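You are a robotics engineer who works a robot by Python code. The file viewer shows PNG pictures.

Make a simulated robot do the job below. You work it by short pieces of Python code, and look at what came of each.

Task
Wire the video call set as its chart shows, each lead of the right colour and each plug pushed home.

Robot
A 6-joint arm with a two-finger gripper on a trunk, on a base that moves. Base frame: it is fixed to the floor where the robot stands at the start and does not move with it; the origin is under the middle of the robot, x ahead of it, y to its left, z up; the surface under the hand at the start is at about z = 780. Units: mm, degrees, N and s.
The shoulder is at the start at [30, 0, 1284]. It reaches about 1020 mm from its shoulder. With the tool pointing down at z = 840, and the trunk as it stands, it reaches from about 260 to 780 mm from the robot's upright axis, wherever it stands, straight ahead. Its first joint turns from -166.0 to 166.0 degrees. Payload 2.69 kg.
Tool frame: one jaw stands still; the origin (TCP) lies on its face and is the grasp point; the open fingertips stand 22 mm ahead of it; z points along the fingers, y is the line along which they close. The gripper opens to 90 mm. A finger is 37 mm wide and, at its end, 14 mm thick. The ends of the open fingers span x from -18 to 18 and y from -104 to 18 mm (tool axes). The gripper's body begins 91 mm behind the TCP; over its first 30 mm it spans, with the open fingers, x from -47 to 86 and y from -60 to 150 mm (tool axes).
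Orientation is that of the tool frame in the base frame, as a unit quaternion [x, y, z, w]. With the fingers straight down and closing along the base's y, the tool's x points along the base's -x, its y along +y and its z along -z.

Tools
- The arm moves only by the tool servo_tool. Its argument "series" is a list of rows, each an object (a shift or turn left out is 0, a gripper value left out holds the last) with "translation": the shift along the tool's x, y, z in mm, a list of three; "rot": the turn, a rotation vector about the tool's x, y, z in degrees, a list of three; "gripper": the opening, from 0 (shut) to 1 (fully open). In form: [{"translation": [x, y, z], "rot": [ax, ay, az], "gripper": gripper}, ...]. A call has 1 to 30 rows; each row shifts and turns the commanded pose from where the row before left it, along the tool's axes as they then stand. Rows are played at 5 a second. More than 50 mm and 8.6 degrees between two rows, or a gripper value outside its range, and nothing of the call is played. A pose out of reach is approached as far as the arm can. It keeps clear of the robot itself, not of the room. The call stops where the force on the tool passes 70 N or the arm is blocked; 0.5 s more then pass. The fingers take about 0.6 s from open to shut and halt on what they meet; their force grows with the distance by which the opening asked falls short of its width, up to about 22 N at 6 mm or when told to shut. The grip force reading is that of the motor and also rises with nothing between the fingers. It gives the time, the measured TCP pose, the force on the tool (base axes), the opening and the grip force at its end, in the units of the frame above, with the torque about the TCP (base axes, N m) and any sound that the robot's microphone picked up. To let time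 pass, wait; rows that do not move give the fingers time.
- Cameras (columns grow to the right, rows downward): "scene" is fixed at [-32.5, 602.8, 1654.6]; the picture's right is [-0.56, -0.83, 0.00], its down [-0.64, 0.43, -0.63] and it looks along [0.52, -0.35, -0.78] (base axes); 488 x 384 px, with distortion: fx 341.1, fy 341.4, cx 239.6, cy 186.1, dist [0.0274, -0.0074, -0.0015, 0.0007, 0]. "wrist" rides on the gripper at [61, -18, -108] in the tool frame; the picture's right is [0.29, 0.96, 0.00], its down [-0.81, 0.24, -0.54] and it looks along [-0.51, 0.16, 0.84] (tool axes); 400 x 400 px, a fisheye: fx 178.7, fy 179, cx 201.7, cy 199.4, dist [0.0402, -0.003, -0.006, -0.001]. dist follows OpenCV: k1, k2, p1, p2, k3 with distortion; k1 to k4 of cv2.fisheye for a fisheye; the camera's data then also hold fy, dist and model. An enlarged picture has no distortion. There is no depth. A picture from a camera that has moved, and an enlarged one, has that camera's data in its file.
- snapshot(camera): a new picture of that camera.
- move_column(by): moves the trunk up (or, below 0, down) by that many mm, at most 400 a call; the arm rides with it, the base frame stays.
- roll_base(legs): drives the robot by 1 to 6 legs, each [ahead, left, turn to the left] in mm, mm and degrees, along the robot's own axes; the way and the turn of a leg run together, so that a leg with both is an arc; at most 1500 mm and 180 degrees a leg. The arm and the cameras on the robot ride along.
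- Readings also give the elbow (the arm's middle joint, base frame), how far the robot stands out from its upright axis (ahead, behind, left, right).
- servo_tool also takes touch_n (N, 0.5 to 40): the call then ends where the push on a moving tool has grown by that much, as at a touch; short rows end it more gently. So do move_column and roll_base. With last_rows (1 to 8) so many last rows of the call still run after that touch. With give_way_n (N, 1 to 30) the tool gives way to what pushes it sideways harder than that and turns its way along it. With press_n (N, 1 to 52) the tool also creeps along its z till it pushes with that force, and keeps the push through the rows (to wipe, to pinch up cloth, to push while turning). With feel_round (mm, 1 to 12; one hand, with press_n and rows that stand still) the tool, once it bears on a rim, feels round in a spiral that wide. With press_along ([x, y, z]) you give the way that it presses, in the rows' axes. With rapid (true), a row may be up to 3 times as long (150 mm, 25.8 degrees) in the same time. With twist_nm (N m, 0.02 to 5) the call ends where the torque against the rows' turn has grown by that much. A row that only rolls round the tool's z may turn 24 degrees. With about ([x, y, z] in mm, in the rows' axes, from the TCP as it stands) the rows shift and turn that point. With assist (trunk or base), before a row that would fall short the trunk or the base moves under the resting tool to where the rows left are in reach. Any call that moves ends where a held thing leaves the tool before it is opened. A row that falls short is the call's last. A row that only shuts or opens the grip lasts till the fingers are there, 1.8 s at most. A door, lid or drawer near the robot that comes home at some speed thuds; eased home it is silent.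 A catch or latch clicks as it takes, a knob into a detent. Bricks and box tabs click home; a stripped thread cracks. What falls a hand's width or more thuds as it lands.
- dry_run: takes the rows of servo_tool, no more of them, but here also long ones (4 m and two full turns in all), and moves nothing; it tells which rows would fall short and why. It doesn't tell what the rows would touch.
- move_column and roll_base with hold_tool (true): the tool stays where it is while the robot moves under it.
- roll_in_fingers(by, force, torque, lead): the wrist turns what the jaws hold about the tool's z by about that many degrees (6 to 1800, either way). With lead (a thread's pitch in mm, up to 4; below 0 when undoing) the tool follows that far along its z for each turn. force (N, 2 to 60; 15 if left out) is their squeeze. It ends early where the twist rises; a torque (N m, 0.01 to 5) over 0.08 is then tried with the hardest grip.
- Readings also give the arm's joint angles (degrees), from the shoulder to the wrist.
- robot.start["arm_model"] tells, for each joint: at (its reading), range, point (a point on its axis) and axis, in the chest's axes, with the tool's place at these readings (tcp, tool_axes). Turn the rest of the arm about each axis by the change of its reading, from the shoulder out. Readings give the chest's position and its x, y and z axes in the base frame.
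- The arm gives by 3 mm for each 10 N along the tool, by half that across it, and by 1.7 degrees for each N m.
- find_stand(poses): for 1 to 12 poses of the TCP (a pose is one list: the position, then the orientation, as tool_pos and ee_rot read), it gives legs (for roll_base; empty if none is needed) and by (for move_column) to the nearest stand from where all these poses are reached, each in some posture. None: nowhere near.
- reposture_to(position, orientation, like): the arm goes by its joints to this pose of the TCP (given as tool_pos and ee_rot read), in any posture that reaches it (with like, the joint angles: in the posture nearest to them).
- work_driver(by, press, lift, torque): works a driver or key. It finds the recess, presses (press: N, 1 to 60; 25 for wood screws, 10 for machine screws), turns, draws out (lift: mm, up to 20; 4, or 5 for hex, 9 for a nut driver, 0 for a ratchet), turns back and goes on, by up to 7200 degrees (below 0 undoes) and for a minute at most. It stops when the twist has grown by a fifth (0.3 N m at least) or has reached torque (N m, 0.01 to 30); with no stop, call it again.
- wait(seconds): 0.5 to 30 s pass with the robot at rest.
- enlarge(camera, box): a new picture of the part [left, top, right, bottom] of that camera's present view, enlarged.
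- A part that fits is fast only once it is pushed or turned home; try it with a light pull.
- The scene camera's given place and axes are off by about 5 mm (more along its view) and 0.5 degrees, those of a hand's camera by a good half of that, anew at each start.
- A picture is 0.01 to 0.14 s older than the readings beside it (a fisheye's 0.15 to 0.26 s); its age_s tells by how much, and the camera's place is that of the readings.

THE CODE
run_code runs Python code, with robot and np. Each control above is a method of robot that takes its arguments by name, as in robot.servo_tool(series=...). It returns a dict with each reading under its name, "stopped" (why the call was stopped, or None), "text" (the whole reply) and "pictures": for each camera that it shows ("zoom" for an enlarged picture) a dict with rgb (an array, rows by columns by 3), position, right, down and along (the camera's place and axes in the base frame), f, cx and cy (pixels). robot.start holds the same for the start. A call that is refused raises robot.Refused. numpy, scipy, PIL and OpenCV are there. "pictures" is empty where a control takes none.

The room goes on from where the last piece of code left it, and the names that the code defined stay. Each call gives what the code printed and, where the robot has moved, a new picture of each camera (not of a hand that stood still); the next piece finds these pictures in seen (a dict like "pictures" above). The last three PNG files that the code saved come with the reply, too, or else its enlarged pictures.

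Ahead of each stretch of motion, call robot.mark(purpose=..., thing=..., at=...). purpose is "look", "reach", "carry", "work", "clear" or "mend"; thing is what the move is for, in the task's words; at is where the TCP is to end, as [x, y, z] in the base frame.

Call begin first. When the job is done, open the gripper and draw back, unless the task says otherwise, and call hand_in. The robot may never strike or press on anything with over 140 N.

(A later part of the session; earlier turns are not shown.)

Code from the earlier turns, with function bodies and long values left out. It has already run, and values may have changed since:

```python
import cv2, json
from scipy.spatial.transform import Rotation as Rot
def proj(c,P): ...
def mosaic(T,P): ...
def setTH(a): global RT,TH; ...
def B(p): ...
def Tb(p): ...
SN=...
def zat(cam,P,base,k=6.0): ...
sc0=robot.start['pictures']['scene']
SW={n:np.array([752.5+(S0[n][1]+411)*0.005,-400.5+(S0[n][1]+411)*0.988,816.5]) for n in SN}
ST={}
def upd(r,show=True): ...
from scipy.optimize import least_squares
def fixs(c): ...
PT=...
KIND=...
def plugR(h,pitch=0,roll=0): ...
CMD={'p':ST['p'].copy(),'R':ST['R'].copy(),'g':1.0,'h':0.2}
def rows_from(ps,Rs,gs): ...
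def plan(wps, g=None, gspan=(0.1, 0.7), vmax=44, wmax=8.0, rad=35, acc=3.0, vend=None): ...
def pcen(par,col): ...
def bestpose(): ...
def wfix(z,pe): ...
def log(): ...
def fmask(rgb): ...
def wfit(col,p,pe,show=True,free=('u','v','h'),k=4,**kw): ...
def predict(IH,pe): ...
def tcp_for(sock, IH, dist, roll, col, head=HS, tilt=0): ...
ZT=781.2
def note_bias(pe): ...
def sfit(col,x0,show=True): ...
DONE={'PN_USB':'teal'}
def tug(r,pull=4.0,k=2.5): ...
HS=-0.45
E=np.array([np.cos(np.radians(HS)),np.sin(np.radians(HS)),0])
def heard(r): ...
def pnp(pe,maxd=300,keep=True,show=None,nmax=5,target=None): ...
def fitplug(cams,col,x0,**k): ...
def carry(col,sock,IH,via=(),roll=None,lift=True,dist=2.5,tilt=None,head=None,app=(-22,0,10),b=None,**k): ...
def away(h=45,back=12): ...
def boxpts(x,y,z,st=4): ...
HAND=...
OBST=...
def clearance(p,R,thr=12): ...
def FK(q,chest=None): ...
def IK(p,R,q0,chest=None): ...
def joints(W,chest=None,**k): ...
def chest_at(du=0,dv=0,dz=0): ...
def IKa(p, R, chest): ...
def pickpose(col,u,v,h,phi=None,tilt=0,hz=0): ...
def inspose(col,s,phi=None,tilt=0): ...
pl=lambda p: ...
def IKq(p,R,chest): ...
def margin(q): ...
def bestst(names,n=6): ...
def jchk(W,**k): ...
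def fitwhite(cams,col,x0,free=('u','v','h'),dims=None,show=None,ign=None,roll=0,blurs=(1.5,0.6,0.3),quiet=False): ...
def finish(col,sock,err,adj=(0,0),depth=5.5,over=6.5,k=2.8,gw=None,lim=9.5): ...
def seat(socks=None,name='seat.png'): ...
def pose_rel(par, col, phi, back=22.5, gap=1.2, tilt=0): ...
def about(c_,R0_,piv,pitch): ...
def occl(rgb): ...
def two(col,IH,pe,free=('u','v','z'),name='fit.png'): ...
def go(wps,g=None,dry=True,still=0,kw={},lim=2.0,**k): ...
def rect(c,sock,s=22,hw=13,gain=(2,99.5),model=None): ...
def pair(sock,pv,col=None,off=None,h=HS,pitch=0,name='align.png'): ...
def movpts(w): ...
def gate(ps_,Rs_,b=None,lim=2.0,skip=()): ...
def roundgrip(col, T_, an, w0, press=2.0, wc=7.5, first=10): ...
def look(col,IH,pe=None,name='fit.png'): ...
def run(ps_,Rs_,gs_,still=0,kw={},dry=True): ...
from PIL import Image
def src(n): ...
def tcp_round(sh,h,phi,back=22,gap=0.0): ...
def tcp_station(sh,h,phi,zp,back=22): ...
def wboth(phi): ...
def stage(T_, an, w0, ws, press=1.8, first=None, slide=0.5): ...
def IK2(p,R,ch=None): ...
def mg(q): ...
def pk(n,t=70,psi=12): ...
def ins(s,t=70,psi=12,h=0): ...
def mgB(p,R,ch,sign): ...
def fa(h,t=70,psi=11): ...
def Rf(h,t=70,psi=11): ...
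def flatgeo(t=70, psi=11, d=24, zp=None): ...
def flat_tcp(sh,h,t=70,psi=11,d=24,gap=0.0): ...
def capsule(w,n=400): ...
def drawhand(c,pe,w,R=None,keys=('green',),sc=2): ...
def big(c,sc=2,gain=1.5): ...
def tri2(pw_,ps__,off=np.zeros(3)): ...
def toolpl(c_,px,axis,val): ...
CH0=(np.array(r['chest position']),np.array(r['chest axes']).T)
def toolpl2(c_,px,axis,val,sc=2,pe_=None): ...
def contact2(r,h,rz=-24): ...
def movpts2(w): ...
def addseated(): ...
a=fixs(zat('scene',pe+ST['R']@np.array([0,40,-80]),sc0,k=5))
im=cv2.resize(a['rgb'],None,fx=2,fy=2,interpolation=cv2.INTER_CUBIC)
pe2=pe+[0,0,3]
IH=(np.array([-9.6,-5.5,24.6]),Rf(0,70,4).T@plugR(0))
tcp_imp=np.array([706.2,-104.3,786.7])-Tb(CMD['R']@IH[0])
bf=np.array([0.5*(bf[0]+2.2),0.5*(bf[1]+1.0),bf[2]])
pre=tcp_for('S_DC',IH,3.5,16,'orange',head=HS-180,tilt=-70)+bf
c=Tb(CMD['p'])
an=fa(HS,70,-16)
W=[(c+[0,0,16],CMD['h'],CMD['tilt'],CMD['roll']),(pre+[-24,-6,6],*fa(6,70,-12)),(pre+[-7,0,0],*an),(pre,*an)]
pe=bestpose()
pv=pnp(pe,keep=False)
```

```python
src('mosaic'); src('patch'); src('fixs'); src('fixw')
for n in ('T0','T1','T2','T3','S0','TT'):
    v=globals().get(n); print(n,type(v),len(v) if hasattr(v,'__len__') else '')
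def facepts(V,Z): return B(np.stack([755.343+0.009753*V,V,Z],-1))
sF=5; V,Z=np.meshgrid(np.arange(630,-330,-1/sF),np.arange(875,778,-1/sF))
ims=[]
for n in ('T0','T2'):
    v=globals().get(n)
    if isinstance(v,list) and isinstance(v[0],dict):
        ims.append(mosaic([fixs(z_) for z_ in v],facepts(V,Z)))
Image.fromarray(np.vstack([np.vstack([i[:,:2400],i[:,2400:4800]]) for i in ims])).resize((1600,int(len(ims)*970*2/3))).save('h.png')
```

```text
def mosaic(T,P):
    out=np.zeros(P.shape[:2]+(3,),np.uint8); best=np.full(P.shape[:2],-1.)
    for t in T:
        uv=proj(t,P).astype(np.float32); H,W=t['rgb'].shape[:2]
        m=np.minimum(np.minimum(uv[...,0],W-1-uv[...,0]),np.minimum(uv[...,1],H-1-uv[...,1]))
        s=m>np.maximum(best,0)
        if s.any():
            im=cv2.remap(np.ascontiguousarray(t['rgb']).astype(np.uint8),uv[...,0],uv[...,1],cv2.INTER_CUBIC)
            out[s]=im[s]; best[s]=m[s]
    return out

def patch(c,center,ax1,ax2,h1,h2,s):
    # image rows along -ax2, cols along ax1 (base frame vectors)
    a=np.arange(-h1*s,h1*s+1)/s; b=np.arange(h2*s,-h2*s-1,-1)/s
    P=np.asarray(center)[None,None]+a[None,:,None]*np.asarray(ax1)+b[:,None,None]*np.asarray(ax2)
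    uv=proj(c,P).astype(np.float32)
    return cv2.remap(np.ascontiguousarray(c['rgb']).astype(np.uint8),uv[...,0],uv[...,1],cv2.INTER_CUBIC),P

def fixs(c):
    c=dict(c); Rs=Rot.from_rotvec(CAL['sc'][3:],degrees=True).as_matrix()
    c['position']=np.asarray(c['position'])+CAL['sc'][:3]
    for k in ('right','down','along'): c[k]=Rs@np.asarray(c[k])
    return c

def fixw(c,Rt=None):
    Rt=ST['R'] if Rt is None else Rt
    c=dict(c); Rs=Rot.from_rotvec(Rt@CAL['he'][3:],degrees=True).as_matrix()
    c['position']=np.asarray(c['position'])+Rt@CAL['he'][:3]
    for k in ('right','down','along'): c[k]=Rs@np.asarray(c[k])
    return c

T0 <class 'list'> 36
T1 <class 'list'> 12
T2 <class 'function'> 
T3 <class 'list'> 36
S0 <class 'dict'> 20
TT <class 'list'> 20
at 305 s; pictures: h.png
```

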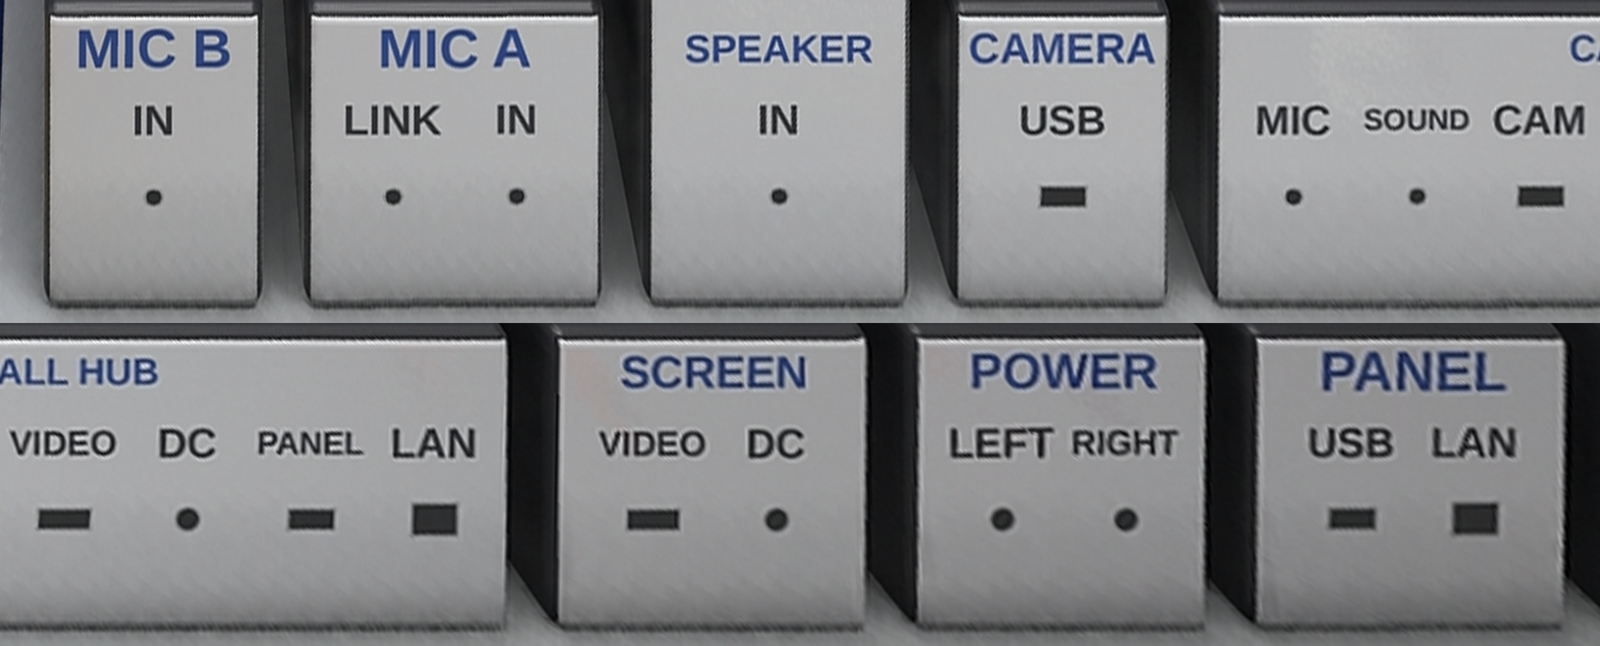

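```python
REF=ims[0].astype(np.float32); REFG=cv2.GaussianBlur(REF[...,:2].mean(2),(0,0),0.8)
def refpx(v,z): return int(round((630-v)*sF)),int(round((875-z)*sF))
SR={}
for n in SN:
    x,y=refpx(SW[n][1],816); g=REFG[y-45:y+46,x-55:x+56]; bg=np.percentile(g,70); m=np.clip((bg*0.8-g)/(bg*0.8-g.min()*1.3),0,1)
    yy,xx=np.mgrid[-45:46,-55:56]; v_=630-(x+(m*xx).sum()/m.sum())/sF; z_=875-(y+(m*yy).sum()/m.sum())/sF
    SR[n]=np.array([755.343+0.009753*v_,v_,z_])
print({n:(SR[n]-SW[n])[1:].round(2).tolist() for n in SN})
def locate(sock,pe,span=125,show=False):
    v0=SW[sock][1]; cand=[(v,z) for z in (838.5,860) for v in np.arange(v0-span,v0+span+1,14)]+[(SW[n][1],816) for n in SN if n not in DONE and n!=sock and abs(SW[n][1]-v0)<200]
    raws=[zat('wrist',B([756,v0+dv,840]),ST['w'],k=3.2) for dv in (-95,-35,35,95)]+[zat('wrist',B([756,v,816]),ST['w'],k=5) for v,z in cand if z==816]
    p_=pe.copy(); Rc=np.eye(3); o0=wfix(raws[0],pe)['position']; x=np.zeros(6)
    for it,sr in enumerate((7,2)):
        cams=[]
        for rw in raws:
            c_=wfix(rw,pe); c_['position']=c_['position']+x[:3]; Rc=Rot.from_rotvec(x[3:],degrees=True).as_matrix()
            for k_ in ('right','down','along'): c_[k_]=Rc@c_[k_]
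            cams.append(c_)
        got=[]
        for v,z in cand:
            if not(-315<v<615): continue
            cx_,cy_=refpx(v,z); v,z=630-cx_/sF,875-cy_/sF; hw,hh=8*sF,(7 if z<850 else 6)*sF; tm=REFG[cy_-hh:cy_+hh+1,cx_-hw:cx_+hw+1]
            if tm.std()<14 or np.percentile(tm,75)<110 or (tm.mean(0)<0.45*np.percentile(tm,85)).sum()>3.5*sF and z!=816 and (tm[:3].min()<70 and tm[-3:].min()<70): continue
            if tm[0].min()<60 and tm[-1].min()<60: continue
            gy,gx=np.gradient(tm)
            if min(np.abs(gx).mean(),np.abs(gy).mean())<0.8: continue
            Vv,Zz=np.meshgrid(v-np.arange(-hw-sr*sF,hw+sr*sF+1)/sF,z-np.arange(-hh-sr*sF,hh+sr*sF+1)/sF)
            im=mosaic(cams,facepts(Vv,Zz)); g=cv2.GaussianBlur(im[...,:2].astype(np.float32).mean(2),(0,0),1.6)
            sc=cv2.matchTemplate(g,tm,cv2.TM_CCOEFF_NORMED); j,i=np.unravel_index(sc.argmax(),sc.shape)
            if sc.max()<0.9 or min(i,j)==0 or i==sc.shape[1]-1 or j==sc.shape[0]-1: continue
            if (im[j:j+2*hh,i:i+2*hw].sum(2)==0).mean()>0: continue
            di=0.5*(sc[j,i-1]-sc[j,i+1])/(sc[j,i-1]-2*sc[j,i]+sc[j,i+1]); dj=0.5*(sc[j-1,i]-sc[j+1,i])/(sc[j-1,i]-2*sc[j,i]+sc[j+1,i])
            Q=facepts(np.array(v-(i+di-sr*sF)/sF),np.array(z-(j+dj-sr*sF)/sF)); d=Rc.T@(Q-cams[0]['position'])
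            got.append((facepts(np.array(v),np.array(z)),d/np.linalg.norm(d),v,z))
        def res(x):
            Rc=Rot.from_rotvec(x[3:],degrees=True).as_matrix(); out=[x[:3]/3.0,x[3:]/0.3]
            for P,d,v,z in got:
                e=P-o0-x[:3]; out.append(np.cross(Rc@d,e)/np.hypot(0.15,0.002*abs(v-v0)))
            return np.concatenate(out)
        s=least_squares(res,x,loss='soft_l1'); x=s.x
    print('  located by',len(got),'patches; shift',Tb(x[:3]).round(2),'rot',Tb(x[3:]).round(2),'rms %.2f'%np.sqrt(np.mean(s.fun[6:]**2)), sorted(set(int(g[3]) for g in got)))
    return x
def wloc(raw,pe,x):
    c_=wfix(raw,pe); c_['position']=c_['position']+x[:3]; Rc=Rot.from_rotvec(x[3:],degrees=True).as_matrix()
    for k_ in ('right','down','along'): c_[k_]=Rc@c_[k_]
    return c_
xl=locate('S_DC',pe)
```

```text
Traceback (most recent call last):
  File "code199", line 6, in <module>
    x,y=refpx(SW[n][1],816); g=REFG[y-45:y+46,x-55:x+56]; bg=np.percentile(g,70); m=np.clip((bg*0.8-g)/(bg*0.8-g.min()*1.3),0,1)
                                                             ~~~~~~~~~~~~~^^^^^^
IndexError: index -1 is out of bounds for axis 0 with size 0
at 305 s; pictures: none, as the robot has not moved
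```

```python
SR={}
for n in SN:
    if SW[n][1]<-310: continue
    x,y=refpx(SW[n][1],816); g=REFG[y-45:y+46,x-55:x+56]; bg=np.percentile(g,70); m=np.clip((bg*0.8-g)/(bg*0.8-g.min()*1.3),0,1)
    yy,xx=np.mgrid[-45:46,-55:56]; v_=630-(x+(m*xx).sum()/m.sum())/sF; z_=875-(y+(m*yy).sum()/m.sum())/sF
    SR[n]=np.array([755.343+0.009753*v_,v_,z_])
print({n:(SR[n]-SW[n])[1:].round(2).tolist() for n in SR})
def locate(sock,pe,span=125,show=False):
    v0=SW[sock][1]; cand=[(v,z) for z in (838.5,860) for v in np.arange(v0-span,v0+span+1,14)]+[(SW[n][1],816) for n in SN if n not in DONE and n!=sock and abs(SW[n][1]-v0)<200]
    raws=[zat('wrist',B([756,v0+dv,840]),ST['w'],k=3.2) for dv in (-95,-35,35,95)]+[zat('wrist',B([756,v,816]),ST['w'],k=5) for v,z in cand if z==816]
    o0=wfix(raws[0],pe)['position']; x=np.zeros(6)
    for it,sr in enumerate((7,2)):
        cams=[wloc(rw,pe,x) for rw in raws]; Rc=Rot.from_rotvec(x[3:],degrees=True).as_matrix()
        got=[]
        for v,z in cand:
            if not(-305<v<610): continue
            cx_,cy_=refpx(v,z); v,z=630-cx_/sF,875-cy_/sF; hw,hh=8*sF,(7 if z<850 else 6)*sF; tm=REFG[cy_-hh:cy_+hh+1,cx_-hw:cx_+hw+1]
            if tm.std()<14 or np.percentile(tm,75)<100: continue
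            col_=REFG[refpx(v,800)[1],cx_-hw-10:cx_+hw+11]
            if col_.min()<0.7*col_.max(): continue   # box edge in the patch
            gy,gx=np.gradient(tm)
            if min(np.abs(gx).mean(),np.abs(gy).mean())<0.8: continue
            Vv,Zz=np.meshgrid(v-np.arange(-hw-sr*sF,hw+sr*sF+1)/sF,z-np.arange(-hh-sr*sF,hh+sr*sF+1)/sF)
            im=mosaic(cams,facepts(Vv,Zz)); g=cv2.GaussianBlur(im[...,:2].astype(np.float32).mean(2),(0,0),1.6)
            sc=cv2.matchTemplate(g,tm,cv2.TM_CCOEFF_NORMED); j,i=np.unravel_index(sc.argmax(),sc.shape)
            if sc.max()<0.9 or min(i,j)==0 or i==sc.shape[1]-1 or j==sc.shape[0]-1: continue
            if (im[j:j+2*hh,i:i+2*hw].sum(2)==0).mean()>0: continue
            di=0.5*(sc[j,i-1]-sc[j,i+1])/(sc[j,i-1]-2*sc[j,i]+sc[j,i+1]); dj=0.5*(sc[j-1,i]-sc[j+1,i])/(sc[j-1,i]-2*sc[j,i]+sc[j+1,i])
            Q=facepts(np.array(v-(i+di-sr*sF)/sF),np.array(z-(j+dj-sr*sF)/sF)); d=Rc.T@(Q-cams[0]['position'])
            got.append((facepts(np.array(v),np.array(z)),d/np.linalg.norm(d),v,z))
        def res(x):
            Rc=Rot.from_rotvec(x[3:],degrees=True).as_matrix(); out=[x[:3]/3.0,x[3:]/0.3]
            for P,d,v,z in got:
                e=P-o0-x[:3]; out.append(np.cross(Rc@d,e)/np.hypot(0.15,0.002*abs(v-v0)))
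            return np.concatenate(out)
        s=least_squares(res,x,loss='soft_l1'); x=s.x
    print('  located by',len(got),'patches; shift',Tb(x[:3]).round(2),'rot',Tb(x[3:]).round(2),'rms %.2f'%np.sqrt(np.mean(s.fun[6:]**2)), sorted(set(int(g[3]) for g in got)))
    return x
def wloc(raw,pe,x):
    c_=wfix(raw,pe); c_['position']=c_['position']+x[:3]; Rc=Rot.from_rotvec(x[3:],degrees=True).as_matrix()
    for k_ in ('right','down','along'): c_[k_]=Rc@c_[k_]
    return c_
xl=locate('S_DC',pe)
def inhand2(col,IH,pe,x,free=('u','v','z','h','pitch')):
    p=predict(IH,pe); raw=zat('wrist',pcen(p,col),ST['w'],k=4.5); c=wloc(raw,pe,x)
    P=Tb(c['position']+Rot.from_rotvec(x[3:],degrees=True).apply(B([p['u'],p['v'],p['z']])-wfix(raw,pe)['position']))
    q=fitplug([c],col,[*P,p['h'],p['pitch']],roll=p['roll'],show=True,free=free,ign=[fmask(c['rgb'])],blurs=(0.8,0.4))
    q['nose']=np.array([q['u'],q['v'],q['z']])+Tb(plugR(q['h'],q['pitch'])@np.array([PT[KIND[col]]['tl'],0,0])); print('   from',P.round(2),'nose',q['nose'].round(2)); return q
for fr in (('u','v'),('u','v','h'),('u','v','z','h'),('u','v','z','h','pitch')):
    q3=inhand2('orange',IH,pe,xl,fr); print('    socket-nose',(SR['S_DC']-q3['nose']).round(2))
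    if fr==('u','v','z','h'): qq=q3
cw=wloc(zat('wrist',B(SW['S_DC']+[-5,0,0]),ST['w'],k=8),pe,xl); print((Tb(cw['position'])-SW['S_DC']).round(1))
Image.fromarray(np.hstack([cv2.resize(qq['im'],(529,529)),cv2.resize(q3['im'],(529,529)),rect(cw,'S_DC')])).save('h.png')
```

```text
{'MICB_IN': [0.04, -0.23], 'MICA_LINK': [-0.06, -0.06], 'MICA_IN': [-0.04, 0.11], 'SPK_IN': [-0.0, 0.07], 'CAM_USB': [0.03, -0.02], 'H_MIC': [-0.02, -0.09], 'H_SOUND': [-0.08, 0.11], 'H_CAM': [-0.02, 0.08], 'H_VIDEO': [-0.04, 0.15], 'H_DC': [-0.03, 0.15], 'H_PANEL': [-0.05, 0.07], 'H_LAN': [-0.21, 0.04], 'S_VIDEO': [-0.11, -0.01], 'S_DC': [-0.16, -0.06], 'P_LEFT': [0.06, 0.06], 'P_RIGHT': [-0.02, -0.04], 'PN_USB': [-0.0, 0.26], 'PN_LAN': [0.05, 0.28]}
  located by 19 patches; shift [ 2.54 -0.83  2.37] rot [-0.03 -0.18 -0.01] rms 0.35 [816, 838, 860]
orange {'u': 744.09, 'v': -85.25, 'rms': 0.14}
   from [745.78 -83.76 814.95] nose [754.09 -85.26 814.98]
    socket-nose [0.44 2.38 0.96]
orange {'u': 744.47, 'v': -83.68, 'h': 3.28, 'rms': 0.1}
   from [745.78 -83.76 814.95] nose [754.45 -83.11 814.98]
    socket-nose [0.08 0.22 0.96]
orange {'u': 744.82, 'v': -83.65, 'z': 814.5, 'h': 3.18, 'rms': 0.1}
   from [745.78 -83.76 814.95] nose [754.81 -83.09 814.53]
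    socket-nose [-0.27  0.21  1.41]
orange {'u': 746.2, 'v': -83.49, 'z': 813.57, 'h': 2.64, 'pitch': -4.68, 'rms': 0.1}
   from [745.78 -83.76 814.95] nose [756.16 -83.03 814.38]
    socket-nose [-1.62  0.15  1.56]
[-111.2  -18.   111.1]
at 305 s; pictures: h.png
```

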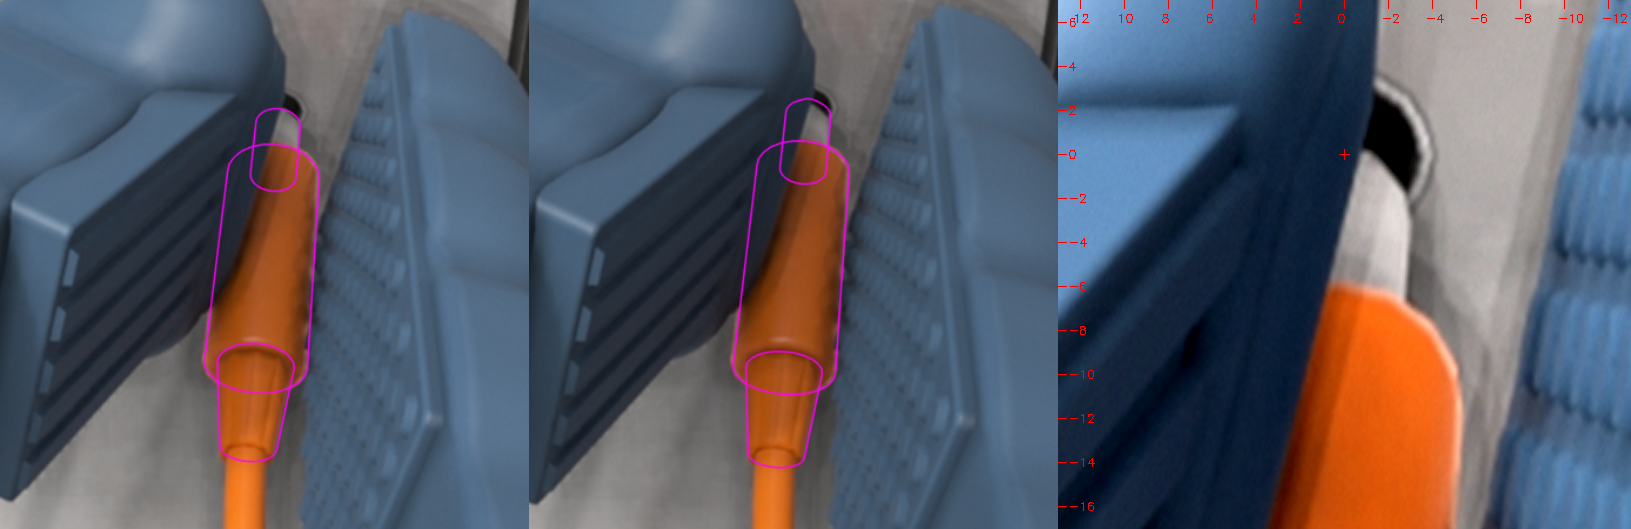

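```python
def turn_about(piv,dh=0,dp=0):
    # new commanded pose after turning the hand about a point (table frame): dh heading, dp pitch (nose down +)
    M=Rot.from_euler('ZY',[dh,dp],degrees=True).as_matrix(); c=Tb(CMD['p']); return piv+M@(c-piv), RT@M@RT.T@CMD['R']
def nose_cmd(IH,col): return Tb(CMD['p']+CMD['R']@(IH[0]+IH[1]@np.array([PT[KIND[col]]['tl'],0,0])))
c1,R1=turn_about(nose_cmd(IH,'orange'),-3.0); c1=c1+[0,0.2,0.8]
robot.mark(purpose='work',thing='orange plug 2 into SCREEN DC',at=[float(x) for x in B(c1-bf+E*7)])
ss=[0,1.2,2.6,4.2,5.8,7.4,9.0,10.5]
ps_=[B(c1+E*s) for s in ss]
print([clearance(Tb(p)-[-2.5,1.9,2.2],R1,4) for p in ps_[::3]])
r=run(ps_,[R1]*len(ss),[3.6/90]+[None]*(len(ss)-1),still=2,kw=dict(touch_n=11),dry=False); CMD['h']-=3
print(r.get('mean force'),heard(r))
def view(sock,col,IH,fr=('u','v','h'),name='h.png'):
    pe=bestpose(); log(); xl=locate(sock,pe); q=inhand2(col,IH,pe,xl,fr); print('    socket-nose',(SR[sock]-q['nose']).round(2))
    cw=wloc(zat('wrist',B(SW[sock]+[-5,0,0]),ST['w'],k=8),pe,xl); a=zat('scene',B(SW[sock]+[-20,0,5]),sc0,k=12)
    Image.fromarray(np.hstack([cv2.resize(q['im'],(529,529)),rect(cw,sock),cv2.resize(big(a,1,1.3),(670,529))])).save(name); return q,pe,xl
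q3,pe,xl=view('S_DC','orange',IH)
```

```text
[[('fixed', 'row1', 2.3), ('moving', 'p_S_VIDEO', 0.9)], [('fixed', 'row1', -1.9), ('moving', 'p_S_VIDEO', 0.9)], [('fixed', 'row1', -6.7), ('moving', 'row1', 2.6), ('moving', 'p_S_VIDEO', 0.9)]]
t=306.9 tcp(T) [727.4 -90.  828.8] yaw/pitch/roll [139.62  64.47 -39.61] F(T) [-10.9  -0.4   0.9] M [-0.12  0.14  0.15] w 9.0 gf 19.7 stop None
[-9.93, -2.21, 0.38] []
  cmd [733.  -90.1 832.9] read [727.4 -90.  828.8] cam [727.9 -90.3 829.2]
  located by 19 patches; shift [ 3.34 -2.12  2.23] rot [-0.13 -0.03  0.33] rms 0.34 [816, 838, 860]
orange {'u': 749.77, 'v': -82.79, 'h': -0.58, 'rms': 0.06}
   from [751.36 -83.1  815.91] nose [759.77 -82.89 815.88]
    socket-nose [-5.24  0.    0.06]
at 307 s; pictures: scene, wrist, h.png
```

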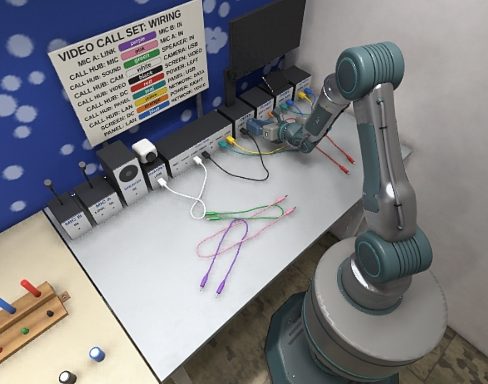

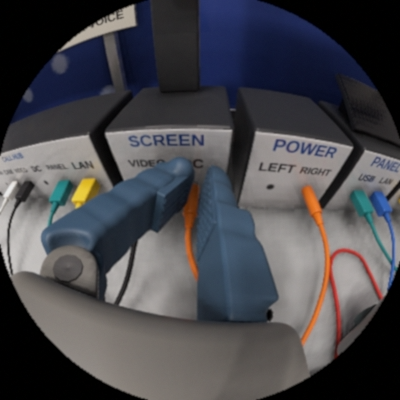

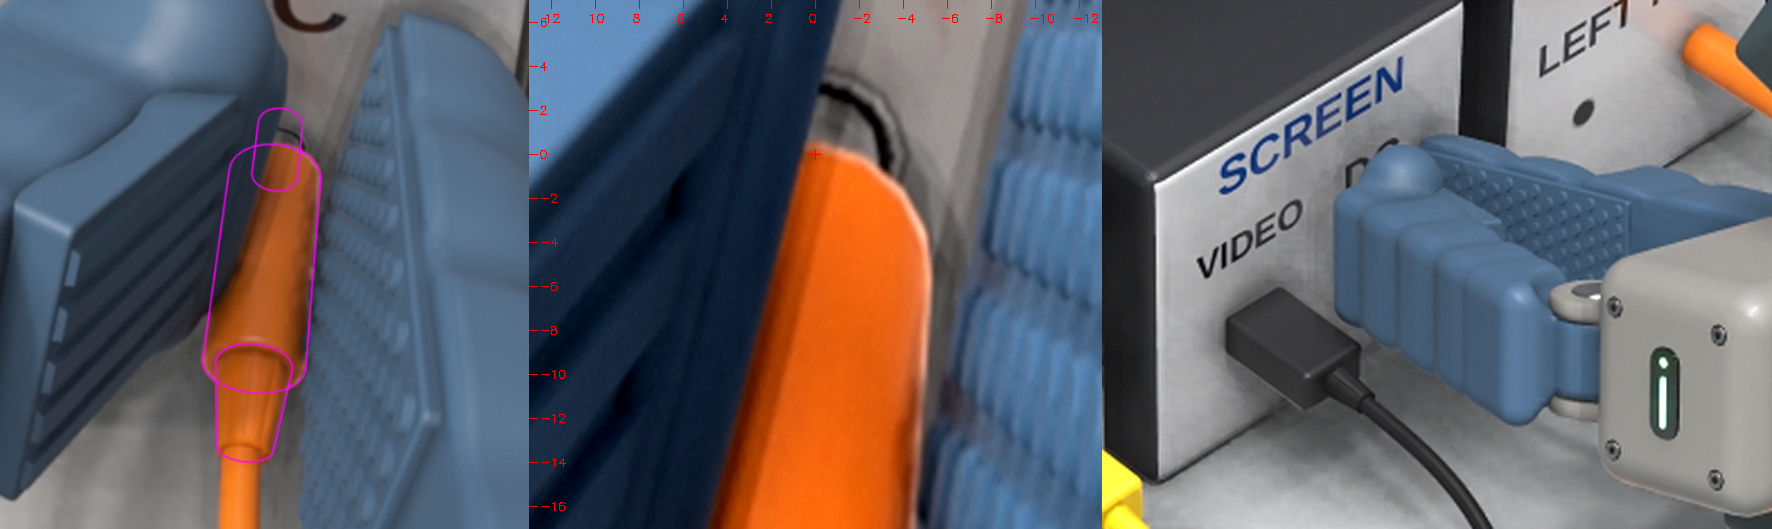

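```python
raw=zat('wrist',pe+ST['R']@np.array([-5,-12,2]),ST['w'],k=5); cw=wfix(raw,pe); im=np.ascontiguousarray(big(cw,2.5,1.8))
rng=np.random.default_rng(0); dd=rng.normal(size=(600,3)); dd/=np.linalg.norm(dd,axis=1)[:,None]
for cen,colr in (((12.1,-20.4,1.2),(255,255,0)),((-16.7,-20.4,1.2),(255,0,255)),((-13,-20.4,1.2),(0,255,0))):
    uv=proj(cw,(dd*9.8+cen)@ST['R'].T+pe)*2.5+0.75; cv2.polylines(im,[cv2.convexHull((uv*16).astype(np.int32))],True,colr,1,cv2.LINE_AA,4)
Image.fromarray(im).save('h.png')
qi=wfit('orange',predict(IH,pe),pe,free=('u','v','h'),blurs=(0.8,0.4)); P_=ST['R'].T@(B([qi['u'],qi['v'],qi['z']])-pe); A_=np.array([np.cos(np.radians(70)),0,np.sin(np.radians(70))]); print(P_.round(1),'a shoulder',P_@A_,'ball',np.array([-15,0,1.2])@A_)
```

```text
orange {'u': 746.45, 'v': -81.02, 'h': -1.01, 'rms': 0.06}
[-10.2  -5.7  23.1] a shoulder 18.238182378842865 ball -4.002671004941943
at 307 s; pictures: h.png
```

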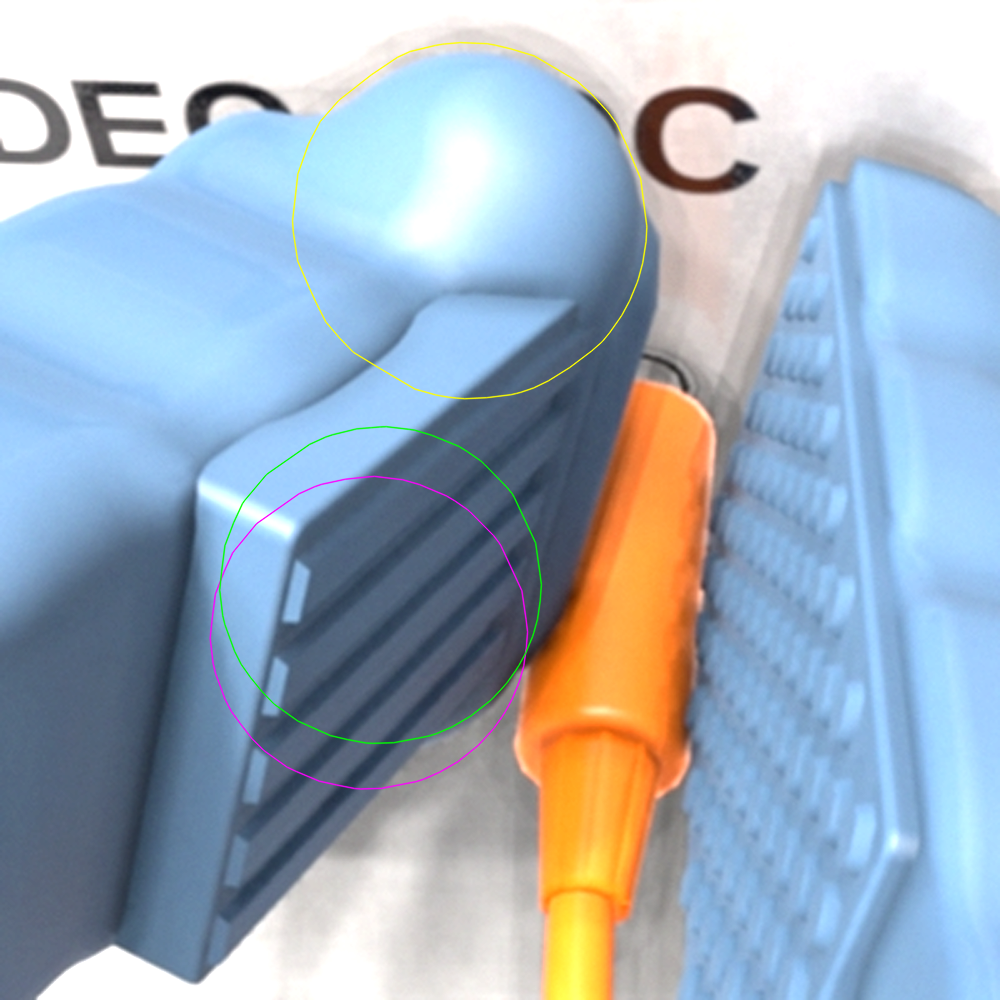

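```python
c=Tb(CMD['p']); R_=CMD['R']; ty=Tb(R_[:,1]); dn=np.cross(ty,E); dn*=np.sign(-dn[2])
print(ty.round(2),dn.round(2))
ps_=[B(c-E*3.3),B(c-E*3.5+ty*0.4),B(c-E*8+ty*0.5+dn*0.4),B(c-E*13.3+ty*0.3+dn*1.5),B(c-E*13.6+dn*1.5)]
gs_=[None,13.2/90,None,None,None]
ps_=ps_[:2]+[ps_[1]]+ps_[2:]; gs_=gs_[:2]+[None]+gs_[2:]
r=run(ps_+[ps_[-1]],[R_]*7,gs_+[2.0/90],still=2,dry=False); print(r.get('mean force'))
IH2=(np.array([-10.2,-5.7,23.1])+R_.T@B(E*10-dn*1.5),IH[1])
q3,pe,xl=view('S_DC','orange',IH2)
```

```text
[-0.06 -0.96 -0.28] [ 0.    0.28 -0.96]
t=309.6 tcp(T) [717.6 -88.8 828.2] yaw/pitch/roll [140.8   64.92 -38.59] F(T) [ 2.2 -1.1  2. ] M [-0.31  0.19  0.12] w 8.4 gf 14.8 stop None
[1.89, -0.37, 2.33]
  cmd [719.4 -89.6 831.5] read [717.6 -88.8 828.2] cam [718.3 -91.  826.9]
  located by 22 patches; shift [ 2.25 -0.98  2.15] rot [-0.07 -0.11 -0.03] rms 0.36 [816, 838, 860]
orange {'u': 748.92, 'v': -82.52, 'h': -0.87, 'rms': 0.04}
   from [749.2  -82.47 815.95] nose [758.92 -82.68 815.94]
    socket-nose [-4.38 -0.21  0.  ]
at 310 s; pictures: scene, wrist, h.png
```

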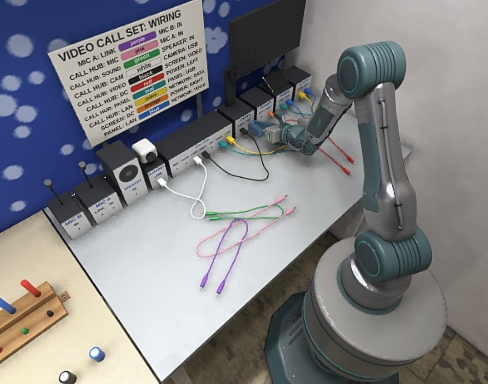

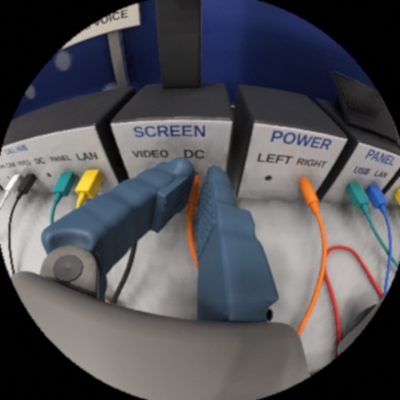

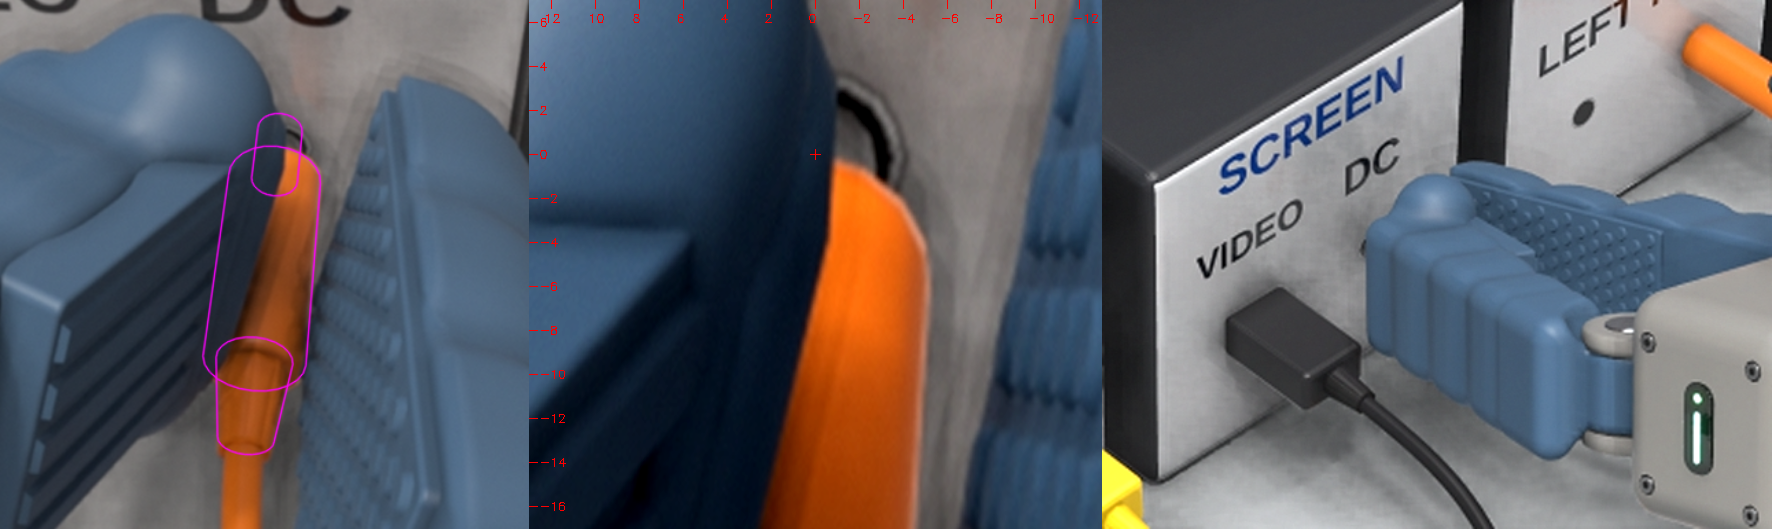

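```python
def pushhome(dist,tn=26,dz=0,dv=0,step=2.0):
    c=Tb(CMD['p']); n=int(np.ceil(dist/step)); ss=np.linspace(0,dist,n+1)[1:]
    r=run([B(c+E*s+np.array([0,dv,dz])*min(1,s/4)) for s in ss],[CMD['R']]*n,[None]*n,still=2,kw=dict(touch_n=tn),dry=False)
    print('  F',Tb(r.get('mean force') or r['wrist_force']).round(1),heard(r)); return r
r=pushhome(14,dz=0.3)
if heard(r): r=tug(r,k=2.2,pull=4.5)
q3,pe,xl=view('S_DC','orange',IH2)
```

```text
t=311.6 tcp(T) [721.4 -89.8 827.9] yaw/pitch/roll [140.76  64.14 -38.4 ] F(T) [-23.6  -0.5   4.3] M [-0.11  0.4   0.12] w 8.2 gf 14.7 stop None heard: snap
  F [-23.4  -0.7   4.8] ['heard: snap']
t=312.7 tcp(T) [722.1 -89.7 828.1] yaw/pitch/roll [140.2   64.96 -39.03] F(T) [4.9 0.4 0.9] M [-0.26  0.21 -0.04] w 8.2 gf 15.3 stop None
  pull [ 4.6 -0.7  1.4] back 12.7
  cmd [720.7 -89.6 831.8] read [722.1 -89.7 828.1] cam [722.1 -89.1 828.4]
  located by 20 patches; shift [ 2.89 -1.39  1.7 ] rot [-0.03 -0.16 -0.01] rms 0.35 [816, 838, 860]
orange {'u': 753.56, 'v': -82.62, 'h': -1.52, 'rms': 0.03}
   from [754.11 -82.35 816.4 ] nose [763.56 -82.89 816.41]
    socket-nose [-9.03  0.   -0.47]
at 313 s; pictures: scene, wrist, h.png
```

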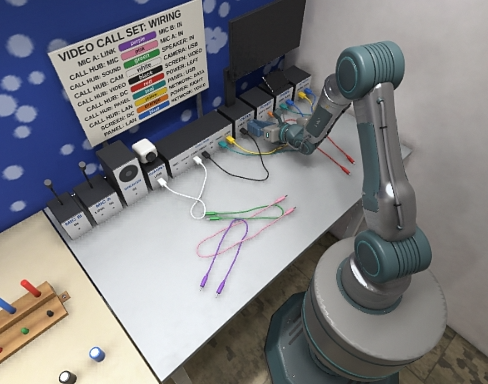

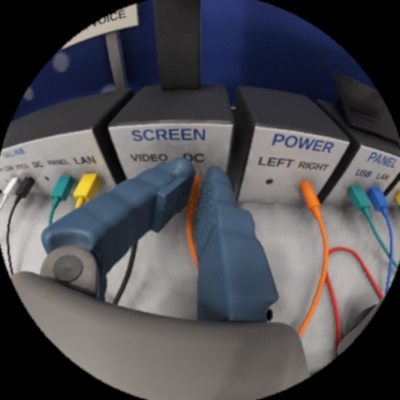

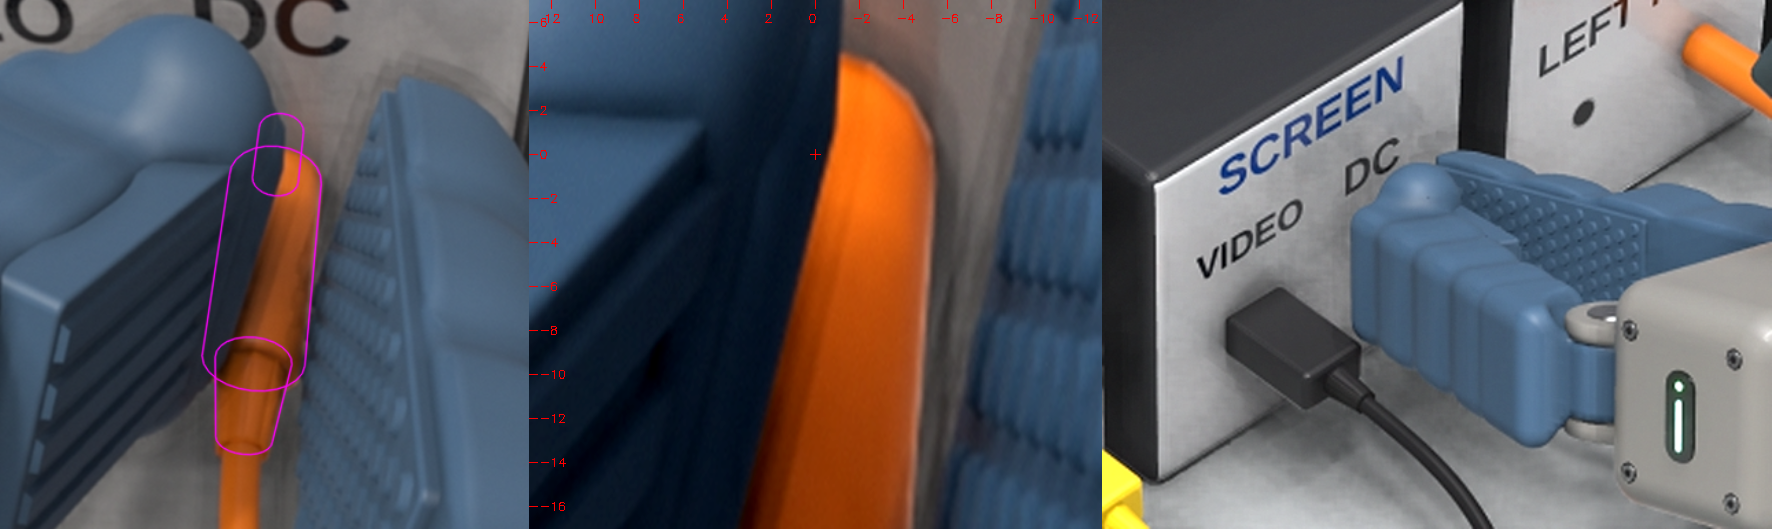

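```python
DONE['S_DC']='orange'; addseated(); OBST['wall']=((100,1000),(-600,-457),(600,1600))
pr2=sfit('red',(390,-233,163)); pr1=sfit('red',(378,-183,176))
PST=np.array([-9.7,-7.3,23.8]); AX=np.array([np.cos(np.radians(70)),0,np.sin(np.radians(70))])
def pstar(a): return PST+AX*(a-PST@AX)
def flat_gp(p,a,psi=4): return np.array([p['u'],p['v'],ZT+5.5])-Tb(Rf(p['h'],70,psi)@pstar(a))
for dz in (0,60,100,140):
    ch=chest_at(0,0,dz); print(dz,[mgB(B(flat_gp(p,20)),Rf(p['h'],70,4),ch,0)[1].round(0) for p in (pr2,pr1)],mgB(*ins('P_LEFT',70,4),ch,1)[1].round(0))
for dv in (60,80,100,130):
    ch=chest_at(0,dv,100); print('dv',dv,mgB(B(flat_gp(pr1,20)),Rf(pr1['h'],70,4),ch,0)[1].round(0),mgB(*ins('H_DC',70,-16,-3),ch,1)[1].round(0))
print(clearance(flat_gp(pr2,20)+[0,0,1],Rf(pr2['h'],70,4),60))
```

```text
red {'u': 389.18, 'v': -233.34, 'h': 162.33, 'rms': 0.07}
red {'u': 369.24, 'v': -180.65, 'h': 170.05, 'rms': 0.07}
0 [array([ 37.,  57.,  79., -18., 112., -18.]), array([ 32.,  51.,  93., -19., 105., -16.])] [ 31.  38. 118. 143.  50.  11.]
60 [array([ 37.,  63.,  76., -18., 108., -16.]), array([ 32.,  58.,  91., -19., 100., -15.])] [ 31.  45. 117. 146.  55.   6.]
100 [array([ 37.,  68.,  74., -18., 106., -16.]), array([ 32.,  62.,  89., -19.,  98., -14.])] [ 31.  51. 115. 148.  58.   4.]
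140 [array([ 37.,  72.,  71., -18., 105., -15.]), array([ 32.,  67.,  86., -19.,  96., -13.])] [ 31.  56. 113. 149.  61.   2.]
dv 60 [ 36.  65.  81. -24. 101. -18.] [ 10.  49. 125. 167.  65.  18.]
dv 80 [ 38.  66.  78. -25. 103. -20.] [ 13.  49. 124. 164.  64.  19.]
dv 100 [ 39.  68.  74. -27. 104. -21.] [ 15.  49. 123. 161.  64.  19.]
dv 130 [ 41.  70.  69. -29. 106. -24.] [ 19.  50. 122. 157.  63.  20.]
[('fixed', 'table', -0.6), ('body', 'table', 27.6), ('green', 'table', 10.0), ('white', 'table', 34.4), ('wrist', 'table', 58.4), ('neck', 'table', 32.9), ('moving', 'table', 0.3)]
at 313 s; pictures: 1231_zoom.png, 1232_zoom.png
```

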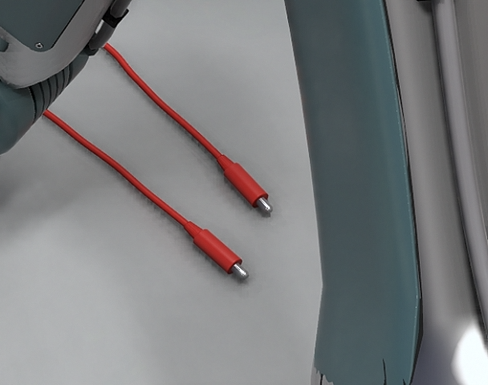

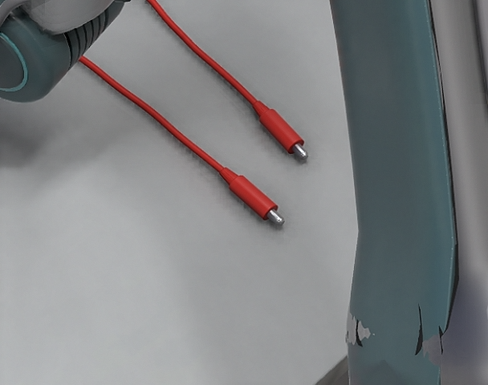

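```python
def letgo(what,op=13.2,h=40,back=25):
    c=Tb(CMD['p']); R_=CMD['R']; ty=Tb(R_[:,1]); dn=np.cross(ty,E); dn*=np.sign(-dn[2]); c=c+E*ST.get('pull',4)/2.5
    end=c-dn*14+[-back,0,h-14]
    robot.mark(purpose='clear',thing=what,at=[float(x) for x in B(end)])
    ps_=[B(c+ty*0.4),B(c+ty*0.6),B(c+ty*0.8-dn*5-E*2),B(c+ty*0.8-dn*16-E*8),B(0.35*(c-dn*16-E*8)+0.65*end),B(end)]
    return run(ps_,[R_]*6,[op/90]+[None]*5,dry=False)
r=letgo('orange plug in SCREEN DC',back=30)
gp=flat_gp(pr2,20)
robot.mark(purpose='reach',thing='red plug 1',at=[float(x) for x in B(gp)])
r=upd(robot.move_column(by=70)); CMD['p']=CMD['p']+(np.array(r['chest position'])-CH0[0]); CH0=(np.array(r['chest position']),np.array(r['chest axes']).T); log()
bf=np.array([-1.0,1.5,2.5])
an=fa(pr2['h'],70,4)
W=[(np.array([590,-90,935]),-140,-52,5),(np.array([450,-125,925]),-70,-50,0),(gp+bf+[5,10,60],an[0]-6,-66,-4),(gp+bf+[0,0,17],*an)]
ps_,Rs_,gs_,Q=plan(W,rad=70); J=np.array([IKq(p,R,CH0) for p,R in zip(ps_,Rs_)])
for i in range(len(J)): print(i+1,Q[i].round(0),J[i].round(0),clearance(Q[i][:3]-bf,Rs_[i],30))
print(robot.dry_run(series=rows_from(ps_,Rs_,gs_)[:30])['text'])
```

```text
t=314.5 tcp(T) [691.  -93.2 868.6] yaw/pitch/roll [139.27  64.73 -40.13] F(T) [-0.5 -0.3  0.5] M [ 0.01 -0.01 -0.02] w 13.2 gf 0.0 stop None
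t=315.9 tcp(T) [690.9 -93.4 938.6] yaw/pitch/roll [139.35  64.73 -40.21] F(T) [-0.7  0.   0.6] M [ 0.03 -0.   -0.02] w 13.2 gf 0.1 stop None
  cmd [692.6 -94.2 943.4] read [690.9 -93.4 938.6] cam [722.1 -89.1 828.4]
1 [ 688.  -94.  943. -182.  -69.   16.] [ 29.  28. 128. 139.  51.  33.] []
2 [ 678.  -94.  942. -177.  -67.   14.] [ 31.  27. 128. 130.  50.  36.] []
3 [ 663.  -93.  941. -171.  -65.   13.] [ 34.  27. 126. 117.  50.  41.] []
4 [ 646.  -92.  940. -164.  -62.   11.] [ 37.  26. 124. 103.  51.  45.] []
5 [ 630.  -92.  938. -157.  -59.    9.] [ 39.  26. 122.  91.  53.  48.] []
6 [ 613.  -91.  937. -150.  -56.    7.] [ 40.  26. 120.  81.  55.  50.] []
7 [ 597.  -91.  936. -142.  -54.    6.] [ 41.  26. 118.  72.  58.  51.] []
8 [ 580.  -93.  934. -135.  -52.    5.] [ 43.  27. 116.  64.  62.  50.] []
9 [ 564.  -96.  933. -127.  -52.    4.] [ 44.  28. 113.  58.  66.  47.] []
10 [ 549. -100.  932. -119.  -51.    4.] [ 45.  30. 110.  52.  71.  45.] []
11 [ 533. -104.  931. -112.  -51.    3.] [ 45.  31. 108.  47.  75.  42.] []
12 [ 518. -108.  930. -104.  -51.    2.] [ 45.  33. 105.  42.  79.  38.] []
13 [ 502. -112.  929.  -96.  -51.    2.] [ 45.  34. 103.  37.  83.  34.] []
14 [ 487. -116.  928.  -88.  -51.    1.] [ 45.  35. 102.  32.  86.  30.] []
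15 [ 471. -120.  926.  -81.  -50.    1.] [ 44.  35. 100.  27.  89.  25.] []
16 [ 458. -127.  923.  -73.  -51.    0.] [44. 37. 99. 22. 91. 20.] []
17 [ 448. -137.  918.  -65.  -52.   -0.] [43. 39. 96. 18. 95. 15.] []
18 [ 440. -151.  910.  -58.  -54.   -1.] [43. 42. 93. 13. 98. 10.] []
19 [ 435. -166.  900.  -50.  -57.   -2.] [ 42.  46.  89.   8. 102.   5.] []
20 [ 429. -182.  891.  -43.  -59.   -2.] [ 41.  49.  85.   3. 105.  -0.] []
21 [ 423. -197.  882.  -36.  -62.   -3.] [ 40.  52.  83.  -3. 107.  -5.] []
22 [ 418. -212.  871.  -28.  -65.   -4.] [ 39.  55.  81.  -9. 109. -11.] []
23 [ 413. -225.  853.  -22.  -67.   -4.] [ 38.  58.  79. -14. 109. -15.] []
24 [ 410. -230.  832.  -19.  -69.   -4.] [ 38.  61.  78. -17. 109. -16.] [('fixed', 'table', 23.5), ('moving', 'table', 24.6)]
25 [ 409. -232.  824.  -18.  -70.   -4.] [ 37.  62.  77. -18. 109. -16.] [('fixed', 'table', 15.4), ('green', 'table', 26.0), ('moving', 'table', 16.3)]
every row is in reach
at 316 s; pictures: scene, wrist
```

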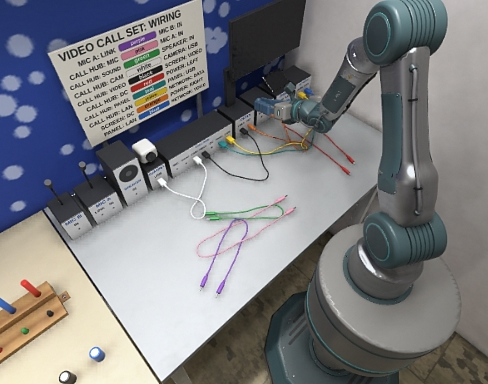

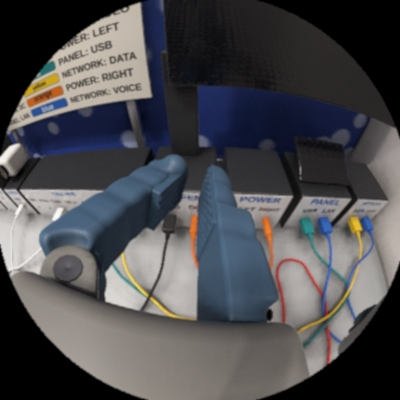

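```python
def go2(W,g=None,grow=0.5,still=0,lim=2.0,b=None,kw={},**k):
    ps_,Rs_,gs_,Q=plan(W,**k); gate(ps_,Rs_,b=bf if b is None else b,lim=lim)
    if g is not None: gs_[int(grow*(len(gs_)-1))]=g/90
    r=run(ps_,Rs_,gs_,still=still,kw=kw)
    if r['stopped']: raise RuntimeError('stopped: '+r['stopped'])
    CMD.update(h=Q[-1][3],tilt=Q[-1][4],roll=Q[-1][5]); return r
def measure(col,p0,name='h.png'):
    pe=bestpose(); log()
    q=wfit(col,p0,pe,quiet=True); q=wfit(col,q,pe,free=('u','v','h','z'),blurs=(0.8,0.4))
    P=ST['R'].T@(B([q['u'],q['v'],q['z']])-pe); q['P']=P; print('  in tool',P.round(1),'a %.1f'%(P@AX))
    a=zat('scene',B([p0['u'],p0['v'],795]),sc0,k=10)
    Image.fromarray(np.hstack([cv2.resize(q['im'],(600,600)),cv2.resize(big(a,1,1.3),(760,600))])).save(name); return q,pe
r=go2(W,g=18.6,still=1,rad=70)
qw,pe=measure('red',pr2)
```

```text
t=321.3 tcp(T) [ 406.6 -232.5  818.4] yaw/pitch/roll [-6.79 69.74 11.44] F(T) [ 0.7  0.3 -0.2] M [ 0.03 -0.   -0.01] w 18.2 gf 0.1 stop None
  cmd [ 409.1 -232.1  823.9] read [ 406.6 -232.5  818.4] cam [ 407.5 -232.5  818.3]
red {'u': 391.82, 'v': -236.41, 'z': 782.49, 'h': 162.73, 'rms': 0.03}
  in tool [-28.6 -10.8  24.5] a 13.2
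at 321 s; pictures: scene, wrist, h.png
```

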